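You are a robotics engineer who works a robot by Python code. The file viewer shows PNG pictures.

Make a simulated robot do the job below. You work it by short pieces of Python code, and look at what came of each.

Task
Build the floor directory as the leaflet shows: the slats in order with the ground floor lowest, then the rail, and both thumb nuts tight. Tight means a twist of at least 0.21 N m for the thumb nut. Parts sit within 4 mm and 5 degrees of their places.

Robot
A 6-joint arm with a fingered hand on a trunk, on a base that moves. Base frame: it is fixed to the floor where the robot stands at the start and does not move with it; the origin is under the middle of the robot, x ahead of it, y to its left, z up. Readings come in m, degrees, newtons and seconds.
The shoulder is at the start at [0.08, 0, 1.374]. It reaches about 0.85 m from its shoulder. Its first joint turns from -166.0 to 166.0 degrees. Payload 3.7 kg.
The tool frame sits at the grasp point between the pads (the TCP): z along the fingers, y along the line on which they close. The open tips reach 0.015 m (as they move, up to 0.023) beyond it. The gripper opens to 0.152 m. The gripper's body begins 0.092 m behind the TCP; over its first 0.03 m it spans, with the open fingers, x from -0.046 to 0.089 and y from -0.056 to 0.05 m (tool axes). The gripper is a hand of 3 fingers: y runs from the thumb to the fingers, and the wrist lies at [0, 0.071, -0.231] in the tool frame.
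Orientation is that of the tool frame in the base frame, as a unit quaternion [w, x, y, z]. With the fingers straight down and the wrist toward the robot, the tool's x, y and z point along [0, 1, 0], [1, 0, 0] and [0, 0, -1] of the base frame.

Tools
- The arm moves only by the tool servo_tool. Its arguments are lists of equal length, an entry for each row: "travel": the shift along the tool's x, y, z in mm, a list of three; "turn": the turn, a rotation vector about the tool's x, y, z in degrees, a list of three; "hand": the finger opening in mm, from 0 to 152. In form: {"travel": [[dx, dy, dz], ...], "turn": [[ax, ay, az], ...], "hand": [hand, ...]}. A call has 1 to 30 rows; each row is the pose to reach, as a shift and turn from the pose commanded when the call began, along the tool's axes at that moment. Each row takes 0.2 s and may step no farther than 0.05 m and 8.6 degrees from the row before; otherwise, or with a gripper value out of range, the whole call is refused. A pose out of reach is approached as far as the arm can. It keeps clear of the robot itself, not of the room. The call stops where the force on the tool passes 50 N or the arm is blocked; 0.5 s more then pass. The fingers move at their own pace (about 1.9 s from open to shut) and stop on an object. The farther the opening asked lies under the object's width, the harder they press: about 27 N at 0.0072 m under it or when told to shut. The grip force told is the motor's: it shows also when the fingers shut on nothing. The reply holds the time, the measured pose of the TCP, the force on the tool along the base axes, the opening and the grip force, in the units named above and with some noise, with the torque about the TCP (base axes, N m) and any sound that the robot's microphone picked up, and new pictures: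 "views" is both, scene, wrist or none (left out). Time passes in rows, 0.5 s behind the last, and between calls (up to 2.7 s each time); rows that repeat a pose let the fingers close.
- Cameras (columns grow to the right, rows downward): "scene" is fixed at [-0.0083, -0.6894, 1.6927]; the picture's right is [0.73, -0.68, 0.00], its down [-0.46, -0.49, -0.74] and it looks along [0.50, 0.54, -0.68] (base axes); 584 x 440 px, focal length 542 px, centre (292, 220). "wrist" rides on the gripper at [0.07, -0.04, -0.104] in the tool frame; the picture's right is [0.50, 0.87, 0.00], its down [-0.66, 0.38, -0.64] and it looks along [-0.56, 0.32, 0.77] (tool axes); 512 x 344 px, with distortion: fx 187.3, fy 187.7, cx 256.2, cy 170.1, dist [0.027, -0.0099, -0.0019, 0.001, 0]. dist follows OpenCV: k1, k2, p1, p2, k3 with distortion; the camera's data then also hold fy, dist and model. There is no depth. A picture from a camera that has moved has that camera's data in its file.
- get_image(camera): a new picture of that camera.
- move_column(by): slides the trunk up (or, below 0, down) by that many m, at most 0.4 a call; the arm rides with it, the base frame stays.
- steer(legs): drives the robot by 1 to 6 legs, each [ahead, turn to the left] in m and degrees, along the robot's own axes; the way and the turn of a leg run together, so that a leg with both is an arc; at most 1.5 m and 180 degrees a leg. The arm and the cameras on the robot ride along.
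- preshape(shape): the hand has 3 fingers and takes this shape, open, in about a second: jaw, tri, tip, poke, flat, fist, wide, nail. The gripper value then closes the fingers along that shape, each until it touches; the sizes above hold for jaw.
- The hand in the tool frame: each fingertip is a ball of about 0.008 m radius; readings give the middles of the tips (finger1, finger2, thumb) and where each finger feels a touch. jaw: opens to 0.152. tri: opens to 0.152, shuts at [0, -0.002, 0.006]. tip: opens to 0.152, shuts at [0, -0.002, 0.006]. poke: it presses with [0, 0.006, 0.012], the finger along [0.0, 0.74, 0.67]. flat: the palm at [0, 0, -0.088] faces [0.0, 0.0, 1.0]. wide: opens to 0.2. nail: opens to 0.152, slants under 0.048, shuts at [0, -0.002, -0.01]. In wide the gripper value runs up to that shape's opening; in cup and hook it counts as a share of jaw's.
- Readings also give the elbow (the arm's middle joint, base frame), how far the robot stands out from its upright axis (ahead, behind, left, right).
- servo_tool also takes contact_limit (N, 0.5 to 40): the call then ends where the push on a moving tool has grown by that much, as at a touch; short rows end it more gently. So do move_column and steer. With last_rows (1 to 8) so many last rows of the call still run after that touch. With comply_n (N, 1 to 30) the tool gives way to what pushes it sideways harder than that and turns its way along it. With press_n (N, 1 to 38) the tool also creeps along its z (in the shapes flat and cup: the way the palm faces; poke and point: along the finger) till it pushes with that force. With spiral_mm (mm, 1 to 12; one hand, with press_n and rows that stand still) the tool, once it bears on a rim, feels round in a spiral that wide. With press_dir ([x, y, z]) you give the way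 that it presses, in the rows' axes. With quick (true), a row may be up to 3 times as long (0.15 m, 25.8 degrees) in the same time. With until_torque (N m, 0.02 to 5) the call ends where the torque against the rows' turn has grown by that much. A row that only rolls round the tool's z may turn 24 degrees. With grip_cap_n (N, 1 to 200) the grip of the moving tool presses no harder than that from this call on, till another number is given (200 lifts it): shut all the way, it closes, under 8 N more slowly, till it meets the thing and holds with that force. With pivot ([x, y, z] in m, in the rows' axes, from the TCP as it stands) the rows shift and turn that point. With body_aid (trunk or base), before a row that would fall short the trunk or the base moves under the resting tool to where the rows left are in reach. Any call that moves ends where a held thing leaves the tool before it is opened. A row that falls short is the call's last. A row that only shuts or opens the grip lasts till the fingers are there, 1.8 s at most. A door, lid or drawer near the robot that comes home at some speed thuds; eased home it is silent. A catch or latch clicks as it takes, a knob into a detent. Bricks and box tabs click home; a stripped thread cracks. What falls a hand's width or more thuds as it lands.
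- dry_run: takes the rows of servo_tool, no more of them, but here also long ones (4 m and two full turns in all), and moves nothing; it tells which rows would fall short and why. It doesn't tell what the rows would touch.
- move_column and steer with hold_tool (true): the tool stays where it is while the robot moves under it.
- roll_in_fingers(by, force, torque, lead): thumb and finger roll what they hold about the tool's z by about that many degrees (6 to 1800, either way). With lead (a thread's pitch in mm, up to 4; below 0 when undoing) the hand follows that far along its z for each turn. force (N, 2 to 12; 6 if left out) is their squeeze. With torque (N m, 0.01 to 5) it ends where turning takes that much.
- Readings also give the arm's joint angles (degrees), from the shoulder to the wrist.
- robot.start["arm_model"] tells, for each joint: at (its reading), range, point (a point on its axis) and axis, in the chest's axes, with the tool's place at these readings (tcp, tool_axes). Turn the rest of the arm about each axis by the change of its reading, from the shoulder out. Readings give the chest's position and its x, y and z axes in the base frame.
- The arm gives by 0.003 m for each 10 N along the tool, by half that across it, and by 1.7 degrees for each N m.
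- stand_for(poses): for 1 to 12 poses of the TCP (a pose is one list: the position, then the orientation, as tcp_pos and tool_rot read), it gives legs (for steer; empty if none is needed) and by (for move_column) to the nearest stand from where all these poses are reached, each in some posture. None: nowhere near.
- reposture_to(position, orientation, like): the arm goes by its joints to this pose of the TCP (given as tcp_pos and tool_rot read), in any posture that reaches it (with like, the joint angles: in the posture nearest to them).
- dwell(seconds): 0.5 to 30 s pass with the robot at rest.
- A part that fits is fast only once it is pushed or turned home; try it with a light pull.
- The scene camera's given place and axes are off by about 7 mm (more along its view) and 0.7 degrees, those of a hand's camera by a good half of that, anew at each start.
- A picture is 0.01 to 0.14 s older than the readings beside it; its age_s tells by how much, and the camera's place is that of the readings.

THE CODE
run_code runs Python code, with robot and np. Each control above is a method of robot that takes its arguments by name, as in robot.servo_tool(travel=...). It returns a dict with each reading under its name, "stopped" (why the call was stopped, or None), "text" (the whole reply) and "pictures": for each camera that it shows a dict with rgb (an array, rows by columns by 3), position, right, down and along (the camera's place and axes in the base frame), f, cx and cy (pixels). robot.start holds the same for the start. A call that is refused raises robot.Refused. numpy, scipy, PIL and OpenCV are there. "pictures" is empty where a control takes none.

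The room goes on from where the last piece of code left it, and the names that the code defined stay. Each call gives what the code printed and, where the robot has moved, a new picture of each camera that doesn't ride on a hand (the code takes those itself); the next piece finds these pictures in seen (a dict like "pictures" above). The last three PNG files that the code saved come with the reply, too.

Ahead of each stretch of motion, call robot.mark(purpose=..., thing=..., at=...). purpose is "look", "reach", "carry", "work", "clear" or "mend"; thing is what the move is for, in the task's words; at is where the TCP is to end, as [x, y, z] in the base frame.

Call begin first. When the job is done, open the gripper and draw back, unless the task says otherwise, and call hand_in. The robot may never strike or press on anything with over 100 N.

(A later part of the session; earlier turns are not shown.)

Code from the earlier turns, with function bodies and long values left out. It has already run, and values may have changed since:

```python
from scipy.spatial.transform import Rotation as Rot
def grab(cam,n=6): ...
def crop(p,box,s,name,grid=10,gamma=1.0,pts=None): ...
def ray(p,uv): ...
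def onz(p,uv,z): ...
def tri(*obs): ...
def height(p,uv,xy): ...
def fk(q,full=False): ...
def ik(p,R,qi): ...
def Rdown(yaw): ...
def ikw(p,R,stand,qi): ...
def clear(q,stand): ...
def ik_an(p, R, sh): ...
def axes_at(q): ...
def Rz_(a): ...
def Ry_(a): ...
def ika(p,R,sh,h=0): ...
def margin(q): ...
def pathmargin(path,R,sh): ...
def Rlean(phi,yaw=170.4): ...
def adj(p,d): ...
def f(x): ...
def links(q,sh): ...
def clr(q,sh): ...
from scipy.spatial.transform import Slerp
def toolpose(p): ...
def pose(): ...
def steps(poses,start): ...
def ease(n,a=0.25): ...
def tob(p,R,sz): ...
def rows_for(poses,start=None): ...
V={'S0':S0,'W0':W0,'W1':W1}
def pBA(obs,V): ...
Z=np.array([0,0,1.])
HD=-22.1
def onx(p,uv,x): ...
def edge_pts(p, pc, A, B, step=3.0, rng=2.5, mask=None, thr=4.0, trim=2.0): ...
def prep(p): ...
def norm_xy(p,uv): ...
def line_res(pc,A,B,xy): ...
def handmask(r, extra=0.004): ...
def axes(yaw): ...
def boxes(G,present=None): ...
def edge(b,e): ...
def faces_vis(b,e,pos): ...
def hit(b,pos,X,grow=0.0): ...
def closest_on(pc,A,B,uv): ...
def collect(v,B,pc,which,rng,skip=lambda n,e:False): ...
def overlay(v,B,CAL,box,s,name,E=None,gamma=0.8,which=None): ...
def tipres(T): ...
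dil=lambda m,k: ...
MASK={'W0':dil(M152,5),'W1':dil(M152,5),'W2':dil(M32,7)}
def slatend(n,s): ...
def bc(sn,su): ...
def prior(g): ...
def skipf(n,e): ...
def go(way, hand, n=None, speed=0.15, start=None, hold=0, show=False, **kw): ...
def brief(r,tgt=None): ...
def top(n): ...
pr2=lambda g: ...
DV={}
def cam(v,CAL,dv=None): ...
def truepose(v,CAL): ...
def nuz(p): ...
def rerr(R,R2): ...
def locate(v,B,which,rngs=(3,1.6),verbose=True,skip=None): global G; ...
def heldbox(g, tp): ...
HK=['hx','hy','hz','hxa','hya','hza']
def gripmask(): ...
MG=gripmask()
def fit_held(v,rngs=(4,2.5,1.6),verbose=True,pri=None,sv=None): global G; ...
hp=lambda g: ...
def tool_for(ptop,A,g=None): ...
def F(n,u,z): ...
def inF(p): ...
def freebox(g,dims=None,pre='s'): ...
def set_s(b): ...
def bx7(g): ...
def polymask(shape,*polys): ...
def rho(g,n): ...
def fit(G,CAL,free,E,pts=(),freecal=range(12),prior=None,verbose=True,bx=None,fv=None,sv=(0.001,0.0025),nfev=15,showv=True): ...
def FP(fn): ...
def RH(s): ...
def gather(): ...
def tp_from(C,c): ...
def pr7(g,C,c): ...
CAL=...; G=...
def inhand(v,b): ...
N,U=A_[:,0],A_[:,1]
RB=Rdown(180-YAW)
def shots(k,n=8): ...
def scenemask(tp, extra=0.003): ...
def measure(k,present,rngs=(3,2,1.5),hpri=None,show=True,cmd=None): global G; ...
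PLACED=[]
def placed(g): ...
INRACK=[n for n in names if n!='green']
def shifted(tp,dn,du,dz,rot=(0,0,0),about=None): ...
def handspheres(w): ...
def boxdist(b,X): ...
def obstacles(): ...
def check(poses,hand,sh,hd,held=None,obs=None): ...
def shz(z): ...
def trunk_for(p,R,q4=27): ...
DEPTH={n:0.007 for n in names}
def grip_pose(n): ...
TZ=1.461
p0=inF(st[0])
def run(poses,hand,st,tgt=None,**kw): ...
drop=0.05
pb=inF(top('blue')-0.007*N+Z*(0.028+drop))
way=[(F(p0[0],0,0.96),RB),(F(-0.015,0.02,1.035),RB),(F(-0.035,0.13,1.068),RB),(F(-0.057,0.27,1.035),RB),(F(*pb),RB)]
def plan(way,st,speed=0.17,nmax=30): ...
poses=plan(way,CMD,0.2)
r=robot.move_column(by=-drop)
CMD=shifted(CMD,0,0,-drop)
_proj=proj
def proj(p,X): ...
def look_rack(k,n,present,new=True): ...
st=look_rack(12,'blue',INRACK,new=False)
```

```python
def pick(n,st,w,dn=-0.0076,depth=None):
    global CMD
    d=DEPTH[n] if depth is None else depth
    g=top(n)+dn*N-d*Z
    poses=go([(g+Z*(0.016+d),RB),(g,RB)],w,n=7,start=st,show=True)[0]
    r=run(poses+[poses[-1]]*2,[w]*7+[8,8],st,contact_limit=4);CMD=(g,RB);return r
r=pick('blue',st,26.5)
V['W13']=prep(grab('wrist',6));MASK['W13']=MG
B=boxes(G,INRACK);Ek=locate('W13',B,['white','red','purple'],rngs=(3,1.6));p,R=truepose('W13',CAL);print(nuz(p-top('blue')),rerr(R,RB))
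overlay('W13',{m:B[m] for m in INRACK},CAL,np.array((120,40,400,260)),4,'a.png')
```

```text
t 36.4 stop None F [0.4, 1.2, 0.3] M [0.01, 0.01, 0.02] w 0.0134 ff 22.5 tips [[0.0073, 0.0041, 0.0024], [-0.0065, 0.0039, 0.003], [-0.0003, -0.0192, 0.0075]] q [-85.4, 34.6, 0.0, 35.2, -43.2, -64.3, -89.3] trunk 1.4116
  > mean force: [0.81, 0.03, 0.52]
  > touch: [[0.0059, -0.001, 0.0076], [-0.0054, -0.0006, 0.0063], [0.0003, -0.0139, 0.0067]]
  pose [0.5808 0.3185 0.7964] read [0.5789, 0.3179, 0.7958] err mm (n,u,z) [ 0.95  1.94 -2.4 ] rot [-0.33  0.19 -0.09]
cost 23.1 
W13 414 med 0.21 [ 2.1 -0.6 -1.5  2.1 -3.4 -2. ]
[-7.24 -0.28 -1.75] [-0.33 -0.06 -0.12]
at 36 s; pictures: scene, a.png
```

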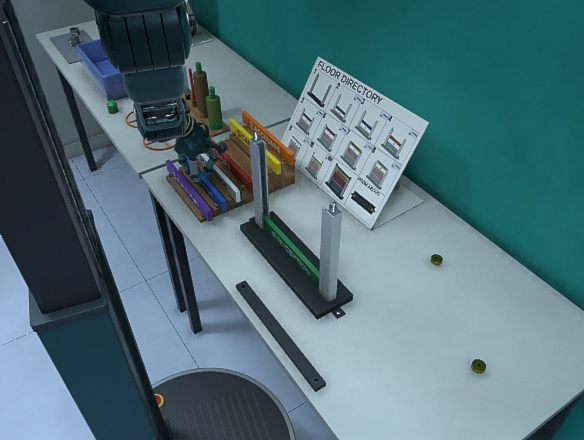

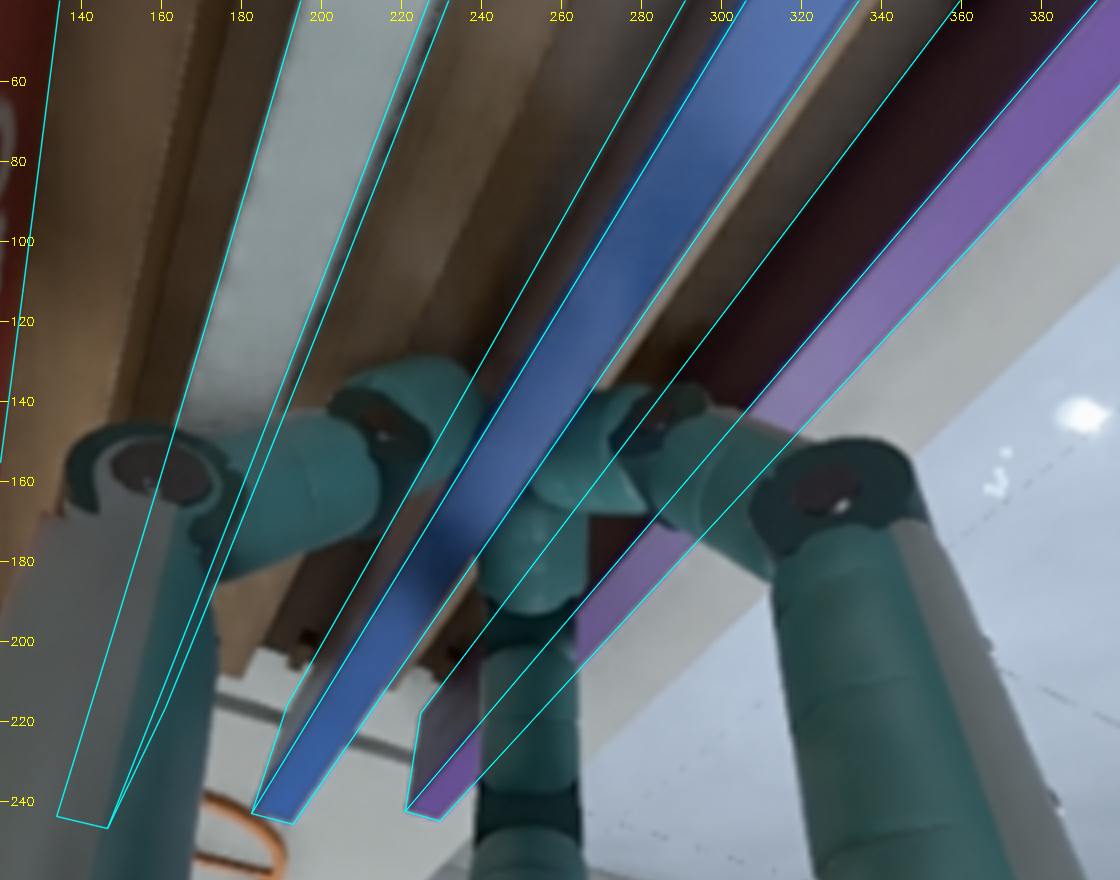

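```python
def hskip(n,e):return n=='held' and e==(1,1,1)    # the far top edge has a dark band beside it
def fit_held(v,hx,hz,rngs=(4,2.5,1.6)):
    global G
    tp=truepose(v,CAL);bx=lambda g:{'held':heldbox(g,tp)}
    G.update(hx=hx,hy=-0.008,hz=hz,hxa=-1.0,hya=0.0,hza=0.0)
    for i,rg in enumerate(rngs):
        Eh=collect(v,bx(G),cam(v,CAL),['held'],rg)
        G,_=fit(G,CAL,HK,Eh,freecal=[],fv=[],bx=bx,verbose=i==len(rngs)-1,prior=lambda g:np.array([(g['hx']-hx)/0.0004,(g['hz']-hz)/0.0003]))
    overlay(v,bx(G),CAL,np.array((170,0,370,260)),3,'c.png',Eh)
def lift(n,k,tp,tz):
    global CMD,TZ
    d=nuz(tp[0]-top(n))/1000;INRACK.remove(n)
    robot.mark(purpose='carry',thing=LABEL[n],at=F(-0.008,0,G['bz']+(len(PLACED)+1)*G['H']+d[2]).round(4).tolist())
    r=robot.move_column(by=round(1.466-tz,3));brief(r);TZ=r['chest position'][2]
    w='W%d'%k;V[w]=prep(grab('wrist',6));MASK[w]=MG
    fit_held(w,d[1],d[2]);return w
LABEL={'green':'ground floor slat (green)','blue':'first floor slat (blue)','orange':'second floor slat (orange)','purple':'third floor slat (purple)','red':'fourth floor slat (red)','yellow':'fifth floor slat (yellow)','white':'top slat (white, Floor Guide)'}
w=lift('blue',14,truepose('W13',CAL),1.4116)
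def carry_way(st):
    n0,u0,z0=inF(st[0]);pt,Rt=tool_for(F(0,0,1.056),axes(G['fyaw']));zt=pt[2]
    nm=np.clip(n0,-0.045,0.05)
    return [(F(n0,u0-0.004,max(z0+0.03,0.925)),RB),(F(0.7*n0+0.3*nm,0.315,1.02),RB),(F(0.8*nm,0.19,zt+0.02),RB),(F(-0.008+0.2*nm,0.04,zt+0.018),Rt),(pt,Rt)]
st=pose();way=carry_way(st);poses=plan(way,st,0.19);check(poses,[15]*30,shz(TZ),HD)
def slatclear(poses,obs=None):
    d=[]
    for tp in poses:
        c,A,h=heldbox(G,tp);X=np.array([c+A@(h*[a,b,z]) for a in(-1,1) for b in np.linspace(-1,1,25) for z in(-1,1)])
        d.append(min(boxdist(b,X).min() for b in obs or obstacles()))
    print('slat clearance',np.round(d,3))
slatclear(poses)
```

```text
t 37.6 stop None F [-0.7, 0.1, -1.0] M [0.02, 0.01, 0.01] w 0.0131 ff 19.0 tips [[0.0073, 0.0041, 0.0024], [-0.0065, 0.0039, 0.003], [-0.0003, -0.0192, 0.0075]] q [-85.4, 34.1, 0.0, 36.7, -42.8, -65.0, -90.1] trunk 1.4643
  > touch: [[0.0052, -0.0013, 0.0061], [-0.0063, -0.0003, 0.0069], [0.0004, -0.0145, 0.0072]]
  pose [0.5797 0.3201 0.8503] read [0.5774, 0.3184, 0.8511] 
cost 12.2 hx=-0.0003(0.0004) hy=-0.0078(0.0001) hz=-0.0016(0.0003) hxa=-1.37(0.19) hya=-0.40(0.16) hza=0.03(0.05)
W14 242 med 0.15 [0. 0. 0. 0. 0. 0.]
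hand clearance 0.027, arm axis to posts 0.206, joint margin 3.1
slat clearance [0.088 0.088 0.086 0.079 0.061 0.041 0.028 0.02  0.014 0.01  0.008 0.007 0.004 0.    0.   ]
at 38 s; pictures: scene, c.png
```

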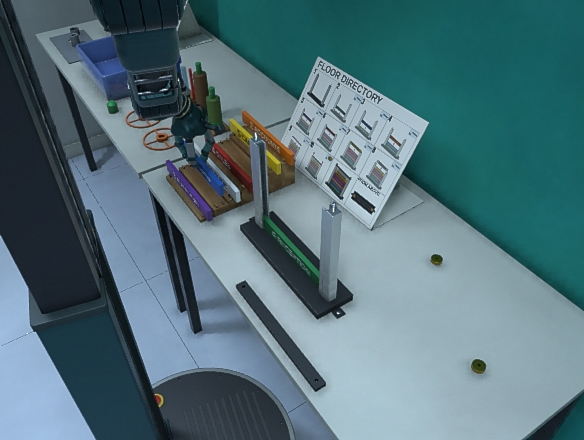

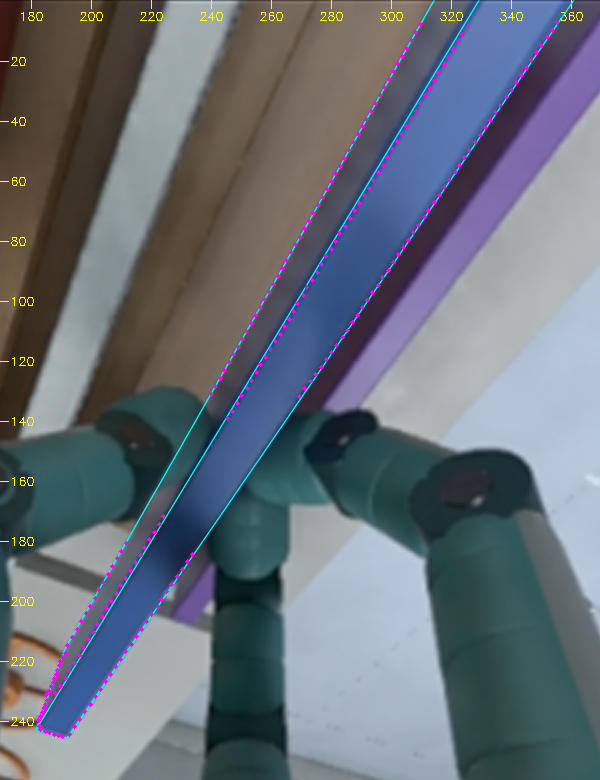

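```python
B=boxes(G,INRACK);B['held']=heldbox(G,truepose(w,CAL));locate(w,B,INRACK,rngs=(3,1.6));st=truepose(w,CAL);print(nuz(st[0]-pose()[0]),rerr(st[1],pose()[1]))
way=carry_way(st);poses=plan(way,st,0.19)
r=run(poses,[8]*len(poses),st);CMD=way[-1]
shots(15);Em=measure(15,INRACK,rngs=(4,2.5,1.5))
```

```text
cost 16.3 
W14 288 med 0.18 [ 1.5 -0.9 -1.8  3.9 -2.  -0.1]
[ 0.1  -2.55  0.46] [-0.15 -0.19 -0.07]
t 41.1 stop None F [0.4, 0.2, -0.9] M [-0.01, -0.02, 0.01] w 0.0132 ff 19.1 tips [[0.0057, 0.0038, 0.0019], [-0.0055, 0.004, 0.0022], [-0.0003, -0.0192, 0.0075]] q [-34.2, -7.8, 0.0, 142.7, -14.3, -95.5, -164.8] trunk 1.4647
  > touch: [[0.0045, -0.0006, 0.0061], [-0.0047, -0.0007, 0.0057], [-0.0004, -0.0144, 0.0069]]
  pose [ 0.5744 -0.0476  1.0529] read [0.5724, -0.0465, 1.0521] err mm (n,u,z) [ 0.25 -1.25 -1.33] rot [0.38 0.02 0.2 ]
cost 36.5 sn=-0.0003(0.0003) su=-0.0012(0.0005) sz=1.0537(0.0004) sna=2.13(0.12) sua=0.59(0.18) sza=0.27(0.06)
S15 93 med 0.12 [0. 0. 0. 0. 0. 0.]
W15 332 med 0.15 [ 0.4 -0.   0.9 -2.5  2.1  1.4]
{'hx': 0.0, 'hy': -0.0082, 'hz': -0.0012, 'hxa': -1.7473, 'hya': -2.0974, 'hza': -0.0054}
L bottom end n,u,z [  -1.3  128.9 1023.8]
R bottom end n,u,z [  -0.1 -128.7 1014.2]
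at 41 s; pictures: scene, a.png, b.png
```

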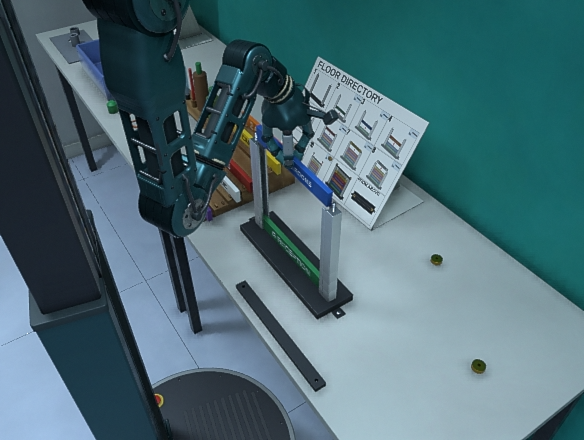

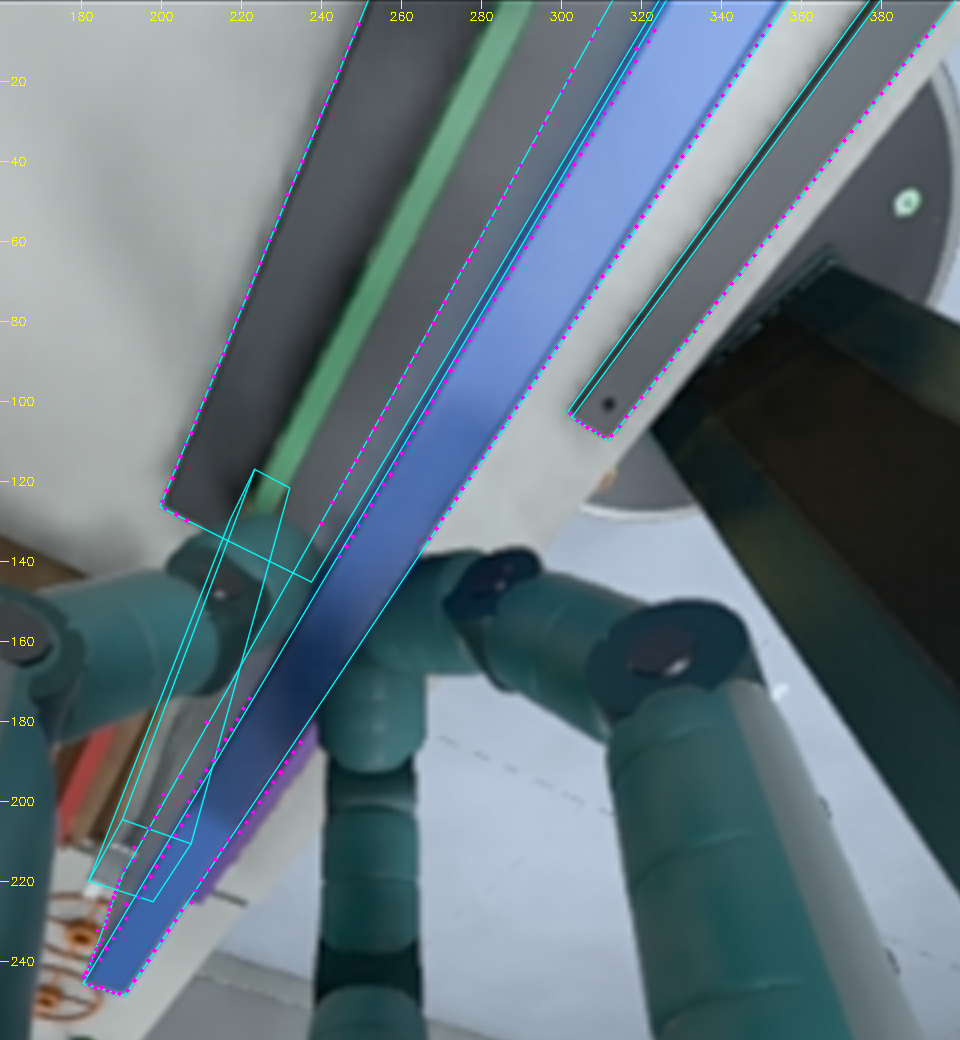

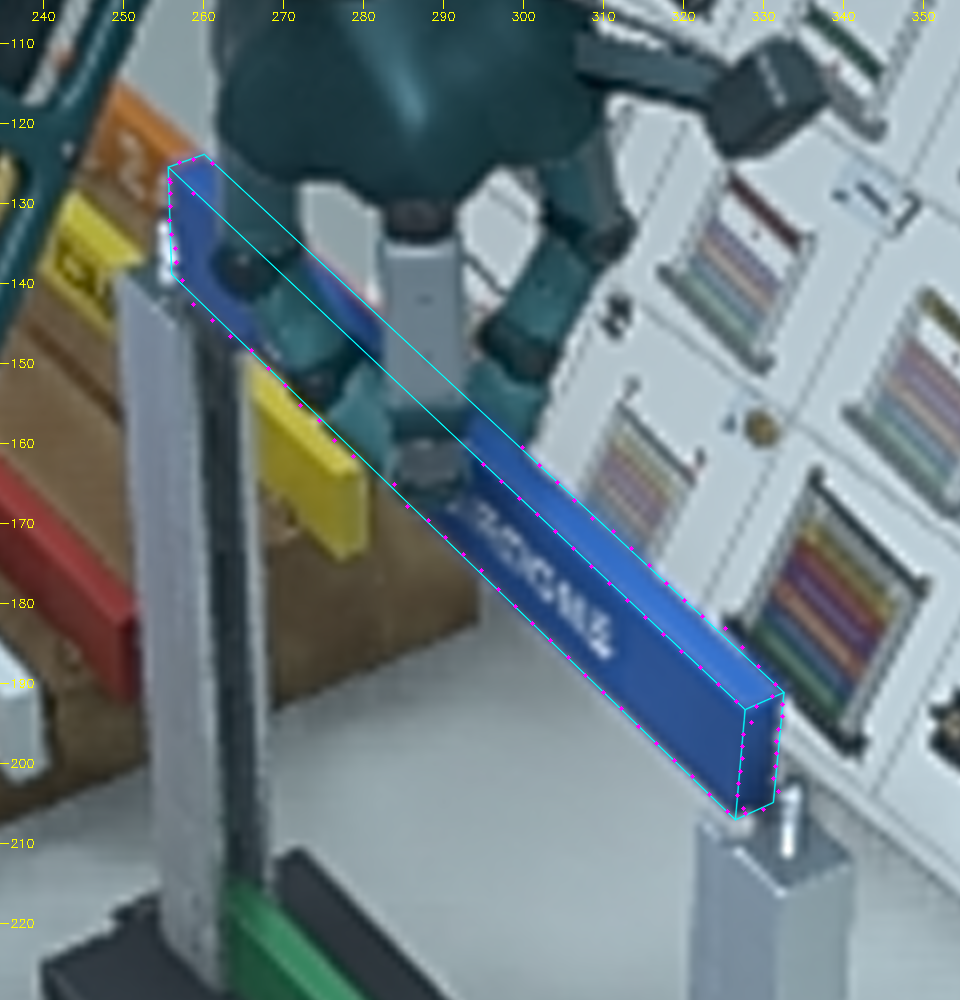

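```python
def enter(k,dn=0.0,du=0.0,zin=1.018):
    global CMD
    st=truepose('W%d'%k,CAL);A=axes(G['fyaw'])
    a=tool_for(F(dn,du,min(G['sz']-0.001,1.052)),A);b=tool_for(F(dn,du,zin),A)
    poses=go([a],8,n=2,start=st,show=True)[0]+go([b],8,n=6,start=a,show=True)[0]
    r=run(poses,[8]*len(poses),st,contact_limit=5);CMD=b;return r
r=enter(15)
shots(16);crop(V['W16'],(160,170,240,275),7,'a.png',grid=10,gamma=0.8);crop(V['S16'],(235,115,355,240),6,'b.png',gamma=0.8)
```

```text
t 43.4 stop None F [-2.7, 1.4, -0.4] M [0.04, 0.03, -0.03] w 0.0133 ff 19.5 tips [[0.0057, 0.0038, 0.0019], [-0.0055, 0.004, 0.0022], [-0.0003, -0.0192, 0.0075]] q [-36.9, -10.9, 0.0, 136.4, -17.8, -87.2, -161.3] trunk 1.4633
  > touch: [[0.0044, -0.001, 0.0054], [-0.0042, -0.0004, 0.0057], [-0.0002, -0.0144, 0.0072]]
  pose [ 0.5752 -0.0443  1.0181] read [0.5733, -0.0436, 1.0177] err mm (n,u,z) [0.88 1.9  1.57] rot [ 0.07  0.08 -0.17]
at 43 s; pictures: scene, a.png, b.png
```

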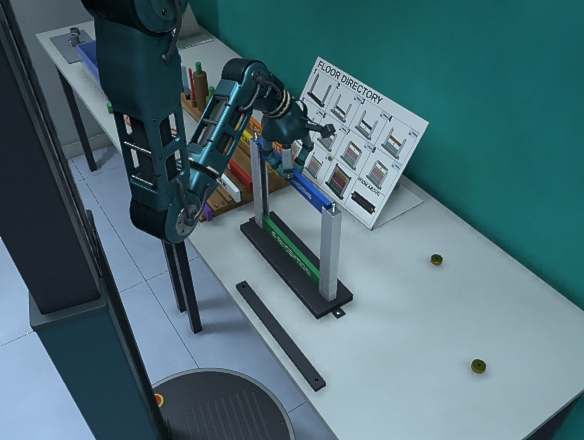

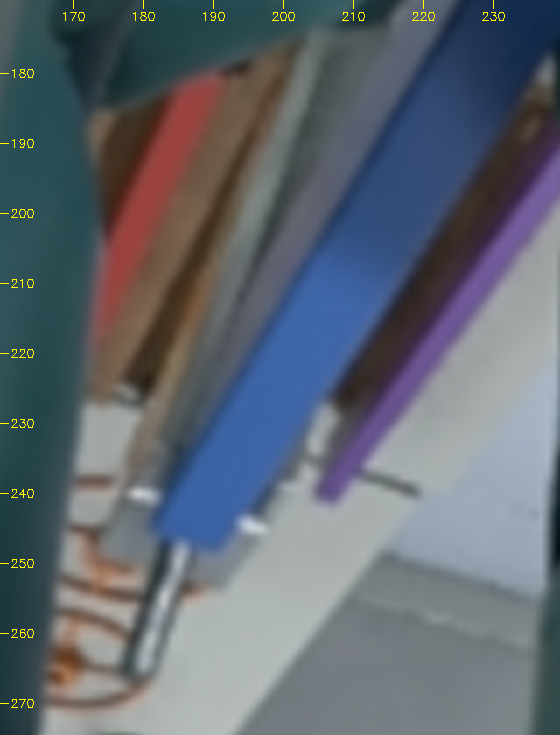

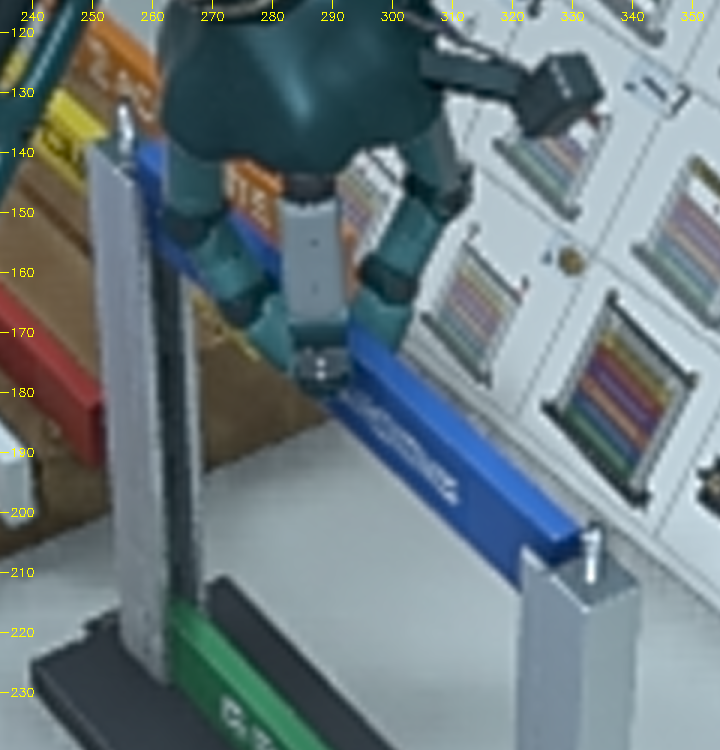

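```python
def slide(n,dn=0.0,du=0.0,zin=1.018):
    global CMD
    seat=G['bz']+(len(PLACED)+1)*G['H'];dz=seat+0.005-zin
    a=shifted(CMD,dn,du,dz*0.15);b=shifted(CMD,dn,du,dz)
    r=go([a,b],8,speed=0.1,start=CMD);CMD=b
    if r['stopped'] is not None or np.linalg.norm(r['ft_force'])>8:return False
    z0=pose()[0][2]
    poses=[shifted(CMD,0,0,-0.0015*i) for i in range(1,8)]
    r=run(poses,[8]*7,CMD,contact_limit=3)
    dz=pose()[0][2]-z0;print('went down',dz);CMD=shifted(CMD,0,0,dz)
    return r['stopped'] is not None
ok=slide('blue',dn=-0.0007,du=-0.0003);print(ok,inF(CMD[0]))
shots(17);crop(V['W17'],(100,0,400,280),3,'a.png',grid=20,gamma=0.8);crop(V['S17'],(225,130,365,330),4,'b.png',gamma=0.7)
```

```text
t 46.0 stop None F [-0.4, 2.4, 1.7] M [0.14, -0.01, 0.07] w 0.0135 ff 20.5 tips [[0.0061, 0.0031, 0.0016], [-0.0054, 0.0027, 0.002], [0.0003, -0.0187, 0.0078]] q [-36.3, -15.1, 0.0, 98.6, -23.8, -47.3, -146.0] trunk 1.4648
  > touch: [-, [-0.0045, -0.0018, 0.0052], [0.0002, -0.0135, 0.0075]]
  pose [ 0.5752 -0.0461  0.8326] read [0.5729, -0.0462, 0.8325] err mm (n,u,z) [1.81 0.44 1.42] rot [ 0.23 -0.02 -0.09]
t 47.5 stop stopped in row 5: the force on the tool changed by as much as was asked; the commanded pose now lies on the row's line, as far along as the tool got F [-2.2, 0.1, 0.0] M [0.13, 0.0, 0.06] w 0.0136 ff 21.3 tips [[0.0061, 0.0031, 0.0016], [-0.0054, 0.0027, 0.002], [0.0003, -0.0187, 0.0078]] q [-36.1, -14.8, 0.0, 97.4, -23.7, -46.4, -145.9] trunk 1.4647
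  > touch: [-, [-0.0042, -0.0011, 0.006], [-0.0005, -0.0147, 0.0066]]
  > stopped in row 5: the force on the tool changed by as much as was asked; the commanded pose now lies on the row's line, as far along as the tool got
  pose [ 0.5745 -0.047   0.8293] read [0.5741, -0.0464, 0.8277] err mm (n,u,z) [ 1.29 -0.57  8.64] rot [0.19 0.07 0.07]
went down -0.003276965237878904
True [-0.0089 -0.0003  0.8279]
at 47 s; pictures: scene, a.png, b.png
```

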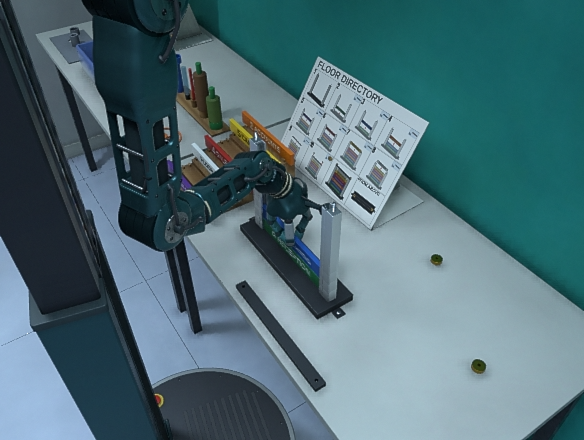

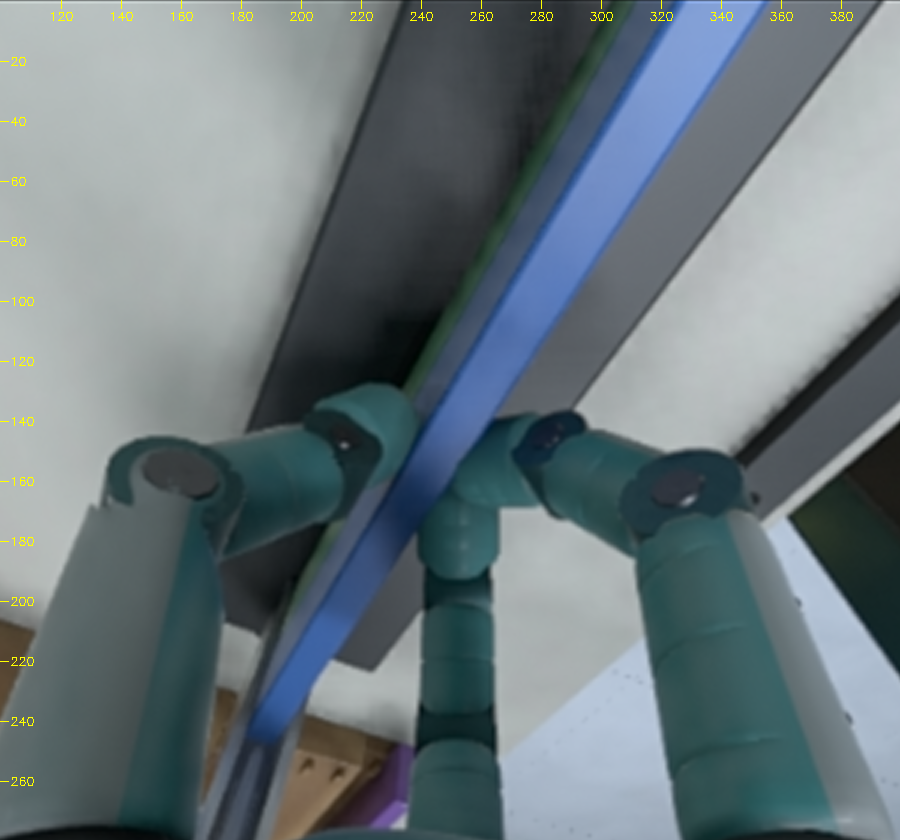

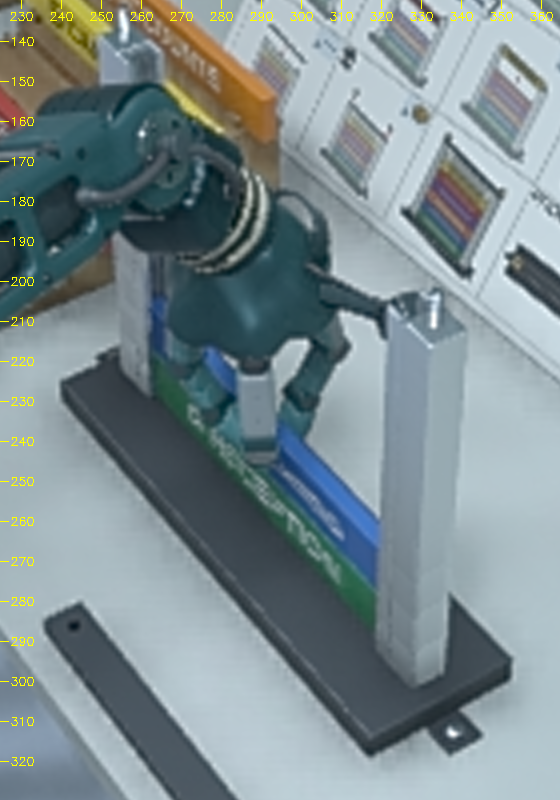

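```python
def release(n,w=36):
    global CMD
    PLACED.append(n);st=(CMD[0],pose()[1]);n0,u0,z0=inF(st[0]);zt=max(1.01,z0+0.035)
    end=(F(-0.008,0.003,zt),RB);robot.mark(purpose='clear',thing=LABEL[n],at=end[0].round(4).tolist())
    poses=[st]+plan([(F(n0,u0,z0+0.02),st[1]),end],st,0.18)
    r=run(poses,[w]*len(poses),st);CMD=end;return r
def reach_plan(n,tzg):
    drop=TZ-tzg;pb=inF(top(n)-0.0076*N+Z*(0.028+drop));st=(CMD[0],pose()[1]);z0=inF(st[0])[2]
    way=[(F(-0.008+0.05*pb[0],0.035,max(1.055,z0+0.012)),RB),(F(0.3*pb[0],0.14,1.07),RB),(F(0.75*pb[0],0.275,max(1.04,pb[2]+0.02)),RB),(F(*pb),RB)]
    poses=plan(way,st,0.2);check(poses,[36]*30,shz(TZ),HD)
    for dz in(0,-0.5*drop,-drop):check([shifted(poses[-1],0,0,dz),shifted(poses[-1],0,0,dz-0.035)],[36]*2,shz(TZ+dz),HD)
    return st,poses,drop
def reach(n,st,poses,drop,k):
    global CMD
    robot.mark(purpose='reach',thing=LABEL[n],at=(top(n)-0.0076*N-DEPTH[n]*Z).round(4).tolist())
    r=run(poses,[36]*len(poses),st);CMD=poses[-1]
    r=robot.move_column(by=round(-drop,4));brief(r);CMD=shifted(CMD,0,0,-drop)
    return look_rack(k,n,INRACK),r['chest position'][2]
r=release('blue')
st,poses,drop=reach_plan('orange',1.32)
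```

```text
t 50.3 stop None F [-0.3, -1.2, -1.2] M [0.03, 0.03, -0.04] w 0.0356 ff 0.2 tips [[0.0227, 0.0138, 0.0057], [-0.0237, 0.0137, 0.006], [-0.0002, -0.0267, 0.0061]] q [-34.6, -10.2, 0.0, 134.4, -14.5, -86.5, -161.8] trunk 1.4647
  pose [ 0.5795 -0.0432  1.0101] read [0.5794, -0.0429, 1.0096] err mm (n,u,z) [4.74 0.74 0.11] rot [-0.31 -0.17 -0.02]
hand clearance 0.020, arm axis to posts 0.174, joint margin 8.2
hand clearance 0.175, arm axis to posts 0.223, joint margin 15.7
hand clearance 0.175, arm axis to posts 0.156, joint margin 15.7
hand clearance 0.173, arm axis to posts 0.097, joint margin 15.7
at 50 s; pictures: scene
```

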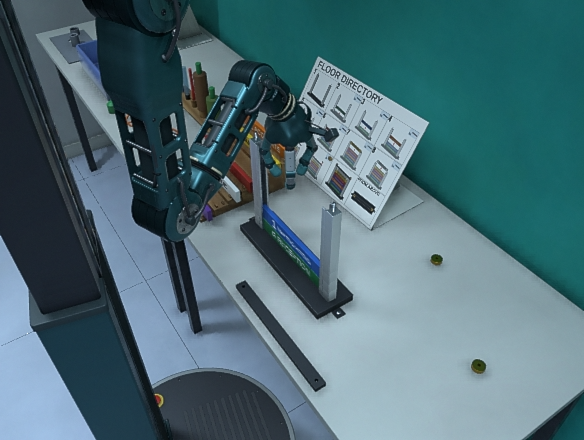

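```python
def now():
    p,R=pose();return p-0.001*U,R
CMD=now();st,poses,drop=reach_plan('orange',1.325)
st,tz=reach('orange',st,poses,drop,18)
V['S18']=grab('scene',3);crop(V['S18'],(170,40,330,190),6,'b.png',gamma=0.7)
```

```text
hand clearance 0.020, arm axis to posts 0.174, joint margin 8.4
hand clearance 0.175, arm axis to posts 0.225, joint margin 12.9
hand clearance 0.175, arm axis to posts 0.160, joint margin 12.9
hand clearance 0.173, arm axis to posts 0.102, joint margin 12.9
t 53.3 stop None F [0.3, 1.1, -0.4] M [0.03, 0.01, -0.02] w 0.0356 ff 0.0 tips [[0.0227, 0.0138, 0.0057], [-0.0237, 0.0137, 0.006], [-0.0002, -0.0267, 0.0061]] q [-64.2, 51.3, 0.0, 41.8, -32.8, -69.4, -122.9] trunk 1.4647
  pose [0.7834 0.2828 1.0265] read [0.782, 0.2829, 1.0275] err mm (n,u,z) [-2.77  1.88  0.64] rot [-0.16  0.2   0.03]
t 55.5 stop None F [-0.4, 0.1, 0.3] M [-0.03, 0.01, -0.03] w 0.0356 ff 0.1 tips [[0.0227, 0.0138, 0.0057], [-0.0237, 0.0137, 0.006], [-0.0002, -0.0267, 0.0061]] q [-64.2, 51.2, 0.0, 41.9, -32.7, -69.4, -122.9] trunk 1.3263
  pose [0.7835 0.2822 0.8883] read [0.7814, 0.2815, 0.887] 
cost 41.5 
W18 648 med 0.19 [ 0.5 -0.9  0.2  0.4  1.9  0.3]
TCP from slat top [-10.55   0.37  29.02] [-0.16  0.21  0.1 ] given [-10.17   1.3   29.77] [-0.09  0.15  0.05] cmd [-7.6  0.  28. ]
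at 56 s; pictures: scene, a.png, b.png
```

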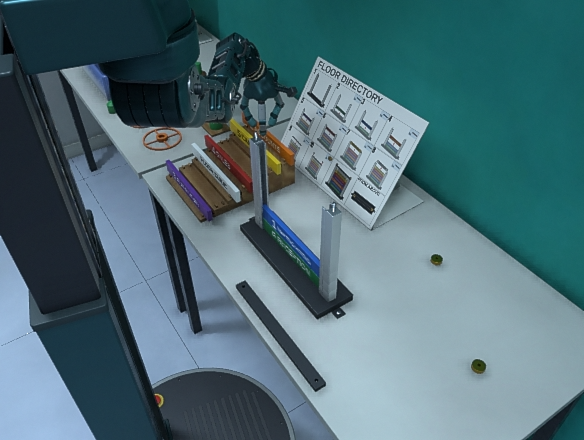

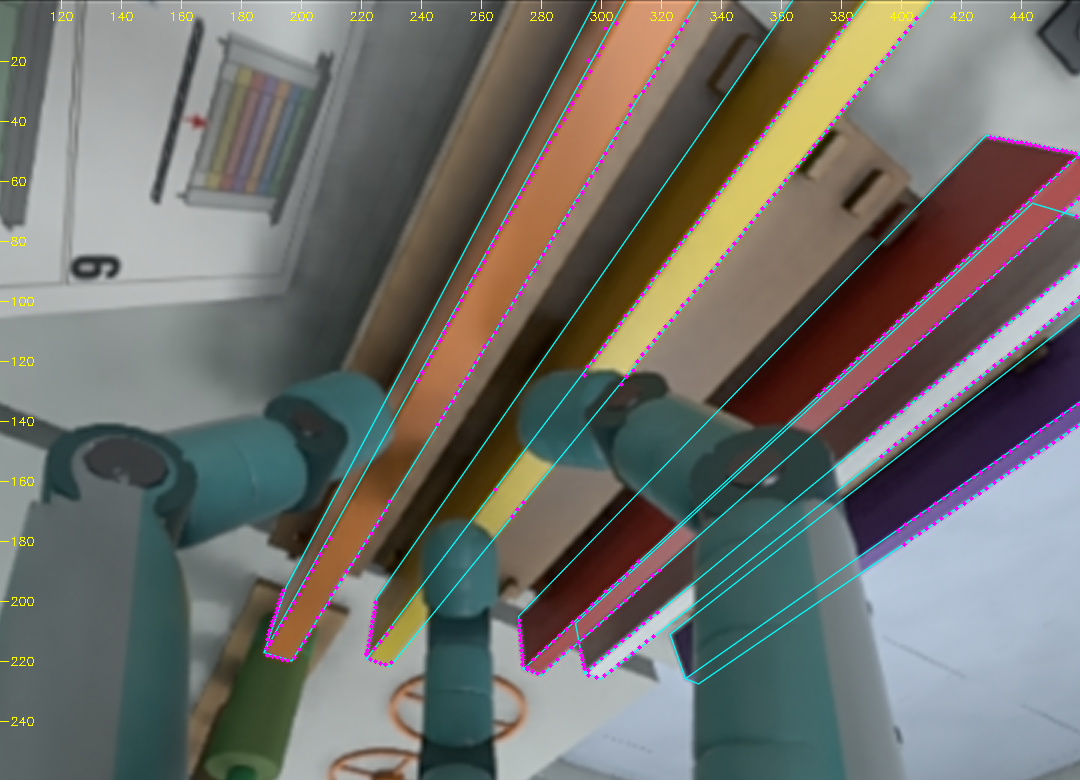

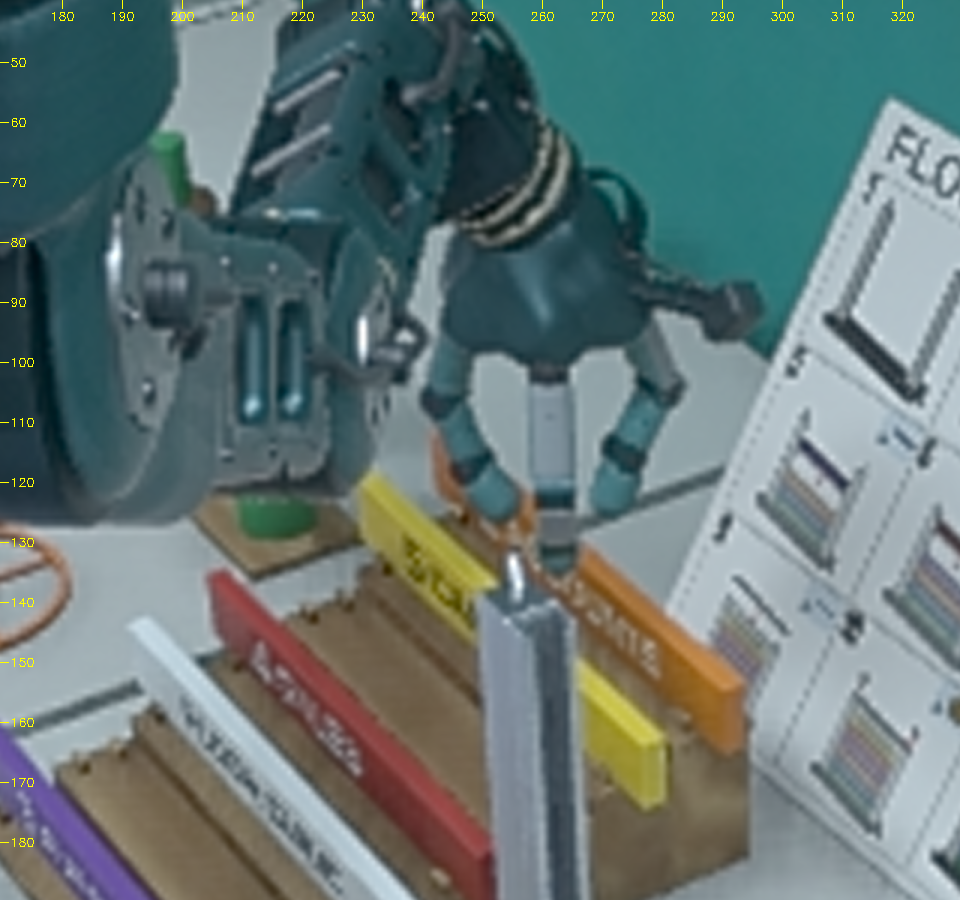

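```python
def grip_and_lift(n,st,k):
    r=pick(n,st,36)
    if r['stopped'] or not 0.011<r['gripper_width']<0.02:print('CHECK');return None
    w='W%d'%k;V[w]=prep(grab('wrist',6));MASK[w]=MG
    B=boxes(G,INRACK);others=[m for m in INRACK if m!=n]
    if len(others)>=2:locate(w,B,INRACK,rngs=(3,1.6));tp=truepose(w,CAL)
    else:tp=(0.5*(CMD[0]+now()[0]),pose()[1])
    print('grip at',nuz(tp[0]-top(n)),rerr(tp[1],RB))
    overlay(w,{m:B[m] for m in INRACK},CAL,np.array((120,40,400,260)),3,'a.png')
    return lift(n,k+1,tp,r['chest position'][2])
w=grip_and_lift('orange',st,19)
st=now();way=carry_way(st);poses=plan(way,st,0.19);check(poses,[15]*30,shz(TZ),HD);slatclear(poses)
```

```text
t 59.0 stop None F [-0.5, 0.7, -0.1] M [0.03, 0.07, 0.03] w 0.0213 ff 26.8 tips [[0.0056, 0.0024, -0.0006], [-0.0064, 0.0034, 0.0001], [-0.0003, -0.0184, 0.006]] q [-63.9, 55.1, 0.0, 25.6, -36.0, -59.0, -115.4] trunk 1.3263
  > mean force: [0.19, 0.24, -0.07]
  > touch: [[0.0041, -0.0013, 0.0045], [-0.0041, -0.0022, 0.0042], [-0.0006, -0.015, 0.0061]]
  pose [0.7864 0.2809 0.8514] read [0.7859, 0.2815, 0.851] err mm (n,u,z) [ 0.52  0.57 -0.09] rot [-0.    0.18  0.07]
CHECK
unreachable [0.7862 0.2799 0.8605]
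unreachable [0.7861 0.2793 0.8803]
unreachable [0.7858 0.2773 0.91  ]
unreachable [0.7824 0.2721 0.9492]
hand clearance 0.027, arm axis to posts 0.179, joint margin 4.4
slat clearance [0.155 0.154 0.154 0.149 0.131 0.11  0.087 0.063 0.041 0.026 0.016 0.01  0.007 0.003 0.    0.   ]
at 59 s; pictures: scene
```

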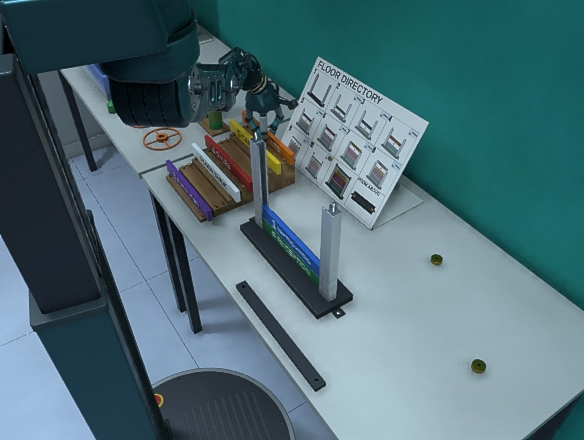

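```python
w='W19';V[w]=prep(grab('wrist',6));MASK[w]=MG
B=boxes(G,INRACK);locate(w,B,[m for m in INRACK if m!='orange'],rngs=(3,1.6));tp=truepose(w,CAL)
print('grip at',nuz(tp[0]-top('orange')),rerr(tp[1],RB))
overlay(w,{m:B[m] for m in INRACK},CAL,np.array((120,40,400,270)),4,'a.png')
d=nuz(tp[0]-top('orange'))/1000;fit_held(w,d[1],d[2])
```

```text
cost 13.3 
W19 517 med 0.16 [ 1.  -0.1  0.1  2.5  0.7  0.1]
grip at [-7.87 -0.2  -7.43] [-0.15  0.14  0.09]
cost 20.3 hx=-0.0002(0.0004) hy=-0.0078(0.0001) hz=-0.0074(0.0003) hxa=0.25(0.19) hya=-1.55(0.15) hza=0.38(0.05)
W19 254 med 0.18 [ 1.  -0.1  0.1  2.5  0.7  0.1]
at 59 s; pictures: a.png, c.png
```

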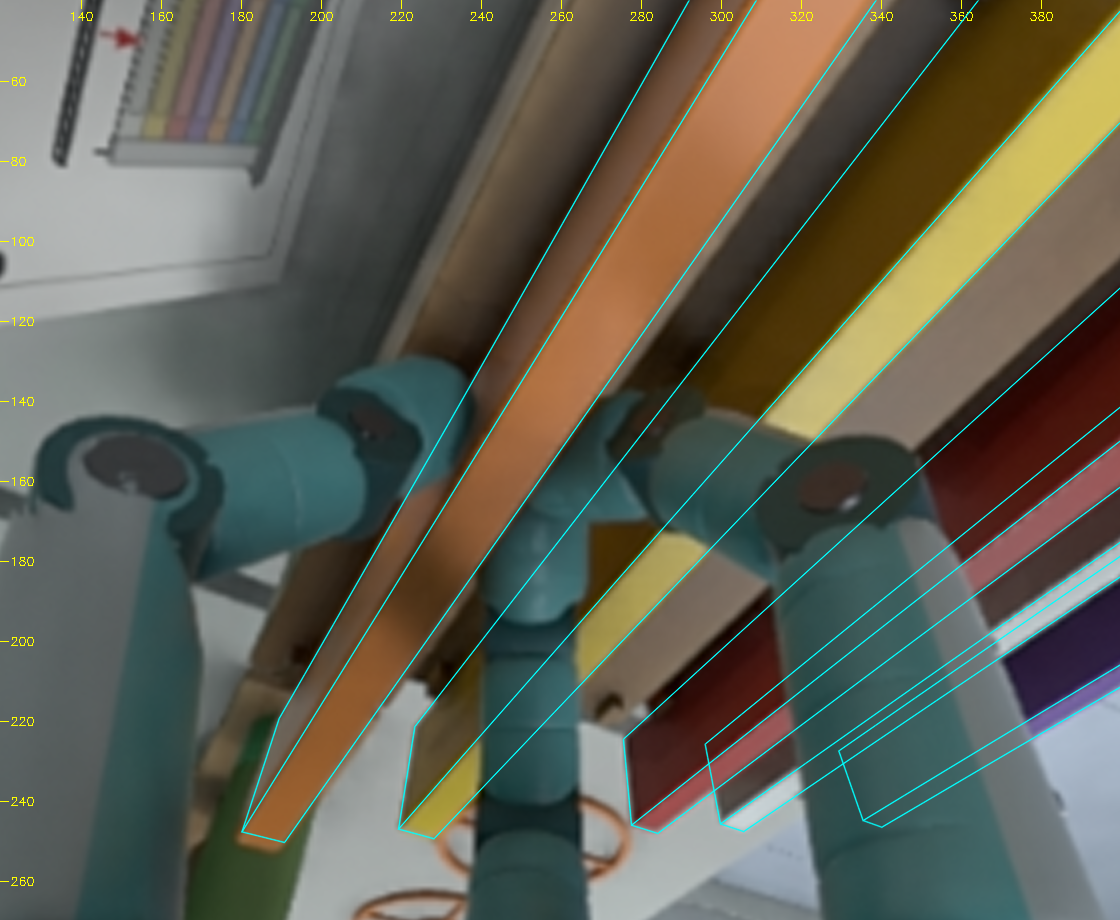

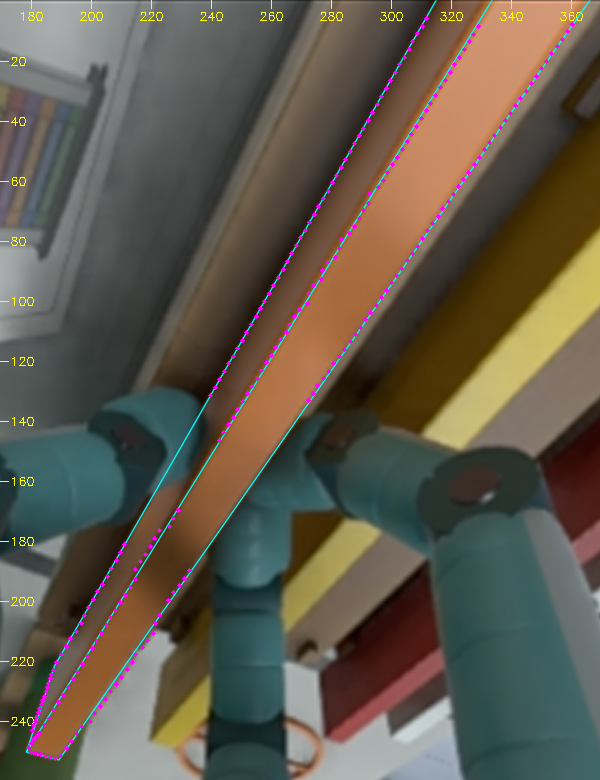

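```python
tp=(tp[0]-0.0015*Z,tp[1])
w=lift('orange',20,tp,1.3263)
def carry_way(st):
    n0,u0,z0=inF(st[0]);pt,Rt=tool_for(F(0,0,1.059),axes(G['fyaw']));zt=pt[2]
    nm=np.clip(n0,-0.045,0.06);Rm=Slerp([0,1],Rot.from_matrix([st[1],Rt]))([0.3,0.8]).as_matrix()
    way=[(F(n0,u0-0.004,0.925),st[1])] if z0<0.9 else []
    return way+[(F(0.7*n0+0.3*nm,0.315,max(1.02,z0+0.045)),Rm[0]),(F(0.8*nm,0.19,zt+0.02),Rm[1]),(F(-0.008+0.2*nm,0.04,zt+0.018),Rt),(pt,Rt)]
st=now();way=carry_way(st);poses=plan(way,st,0.17);check(poses,[15]*30,shz(TZ),HD);slatclear(poses)
```

```text
t 61.5 stop None F [0.5, 0.3, -0.8] M [0.02, -0.01, 0.0] w 0.0213 ff 26.9 tips [[0.0056, 0.0024, -0.0006], [-0.0064, 0.0034, 0.0001], [-0.0003, -0.0184, 0.006]] q [-64.0, 54.6, 0.0, 26.8, -35.8, -59.6, -115.8] trunk 1.4653
  > touch: [[0.0033, -0.0011, 0.0039], [-0.0044, -0.0002, 0.003], [0.0003, -0.0145, 0.0062]]
  pose [0.7859 0.2809 0.9909] read [0.7841, 0.2808, 0.9904] 
cost 10.5 hx=-0.0003(0.0004) hy=-0.0087(0.0001) hz=-0.0091(0.0003) hxa=-0.53(0.19) hya=-0.51(0.15) hza=0.29(0.05)
W20 252 med 0.18 [0. 0. 0. 0. 0. 0.]
hand clearance 0.023, arm axis to posts 0.180, joint margin 5.3
slat clearance [0.15  0.138 0.12  0.098 0.078 0.059 0.044 0.031 0.022 0.014 0.01  0.005 0.    0.   ]
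at 61 s; pictures: scene, c.png
```

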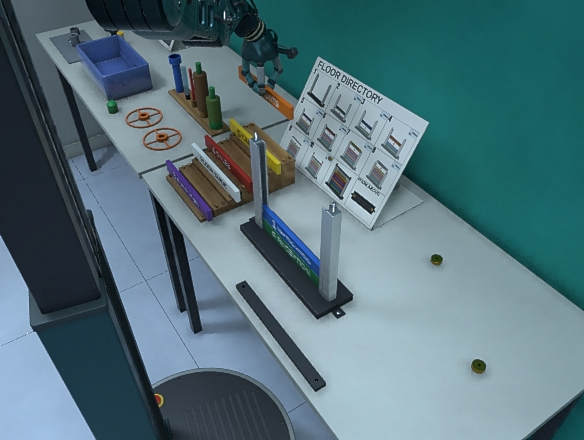

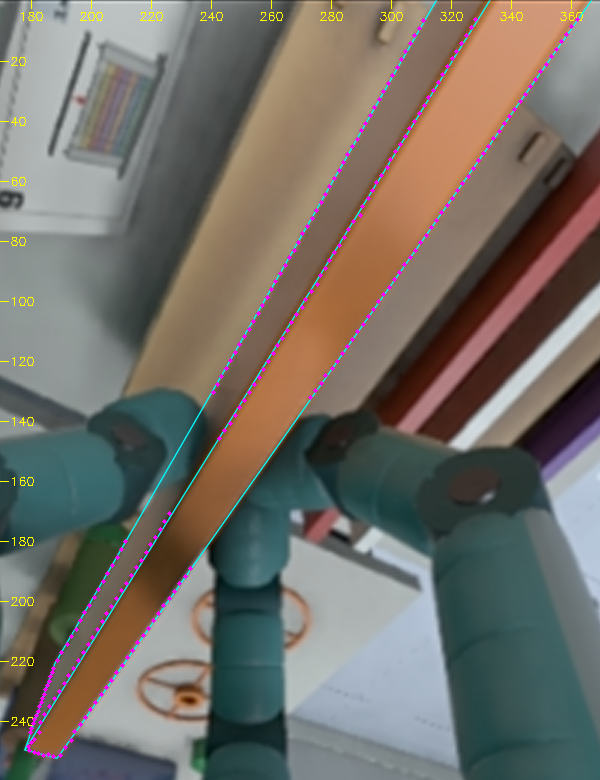

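```python
r=run(poses,[8]*len(poses),st);CMD=way[-1]
shots(21);Em=measure(21,INRACK,rngs=(4,2.5,1.5),hpri=(G['hx'],G['hz'],0.0012))
```

```text
t 64.6 stop None F [-0.2, 0.0, -2.0] M [0.02, 0.01, 0.0] w 0.0216 ff 26.8 tips [[0.0056, 0.0024, -0.0006], [-0.0064, 0.0034, 0.0001], [-0.0003, -0.0184, 0.006]] q [-34.6, -8.2, 0.0, 142.1, -14.7, -95.1, -164.3] trunk 1.4648
  > touch: [[0.0027, 0.0002, 0.0046], [-0.0027, -0.0003, 0.0043], [0.0004, -0.0154, 0.0058]]
  pose [ 0.573  -0.0455  1.0486] read [0.5718, -0.0456, 1.05] err mm (n,u,z) [-0.72  0.76 -1.14] rot [ 0.32 -0.38 -0.13]
cost 34.1 sn=-0.0019(0.0003) su=0.0007(0.0005) sz=1.0578(0.0005) sna=0.51(0.11) sua=-0.17(0.18) sza=-0.30(0.06)
S21 81 med 0.13 [0. 0. 0. 0. 0. 0.]
W21 348 med 0.1 [ 1.2  0.3 -0.   0.3  1.   2.6]
{'hx': -0.0008, 'hy': -0.0088, 'hz': -0.0089, 'hxa': -0.6345, 'hya': -0.7824, 'hza': 0.3736}
L bottom end n,u,z [  -1.1  129.8 1024.2]
R bottom end n,u,z [  -2.5 -127.9 1021.9]
at 65 s; pictures: scene, a.png, b.png
```

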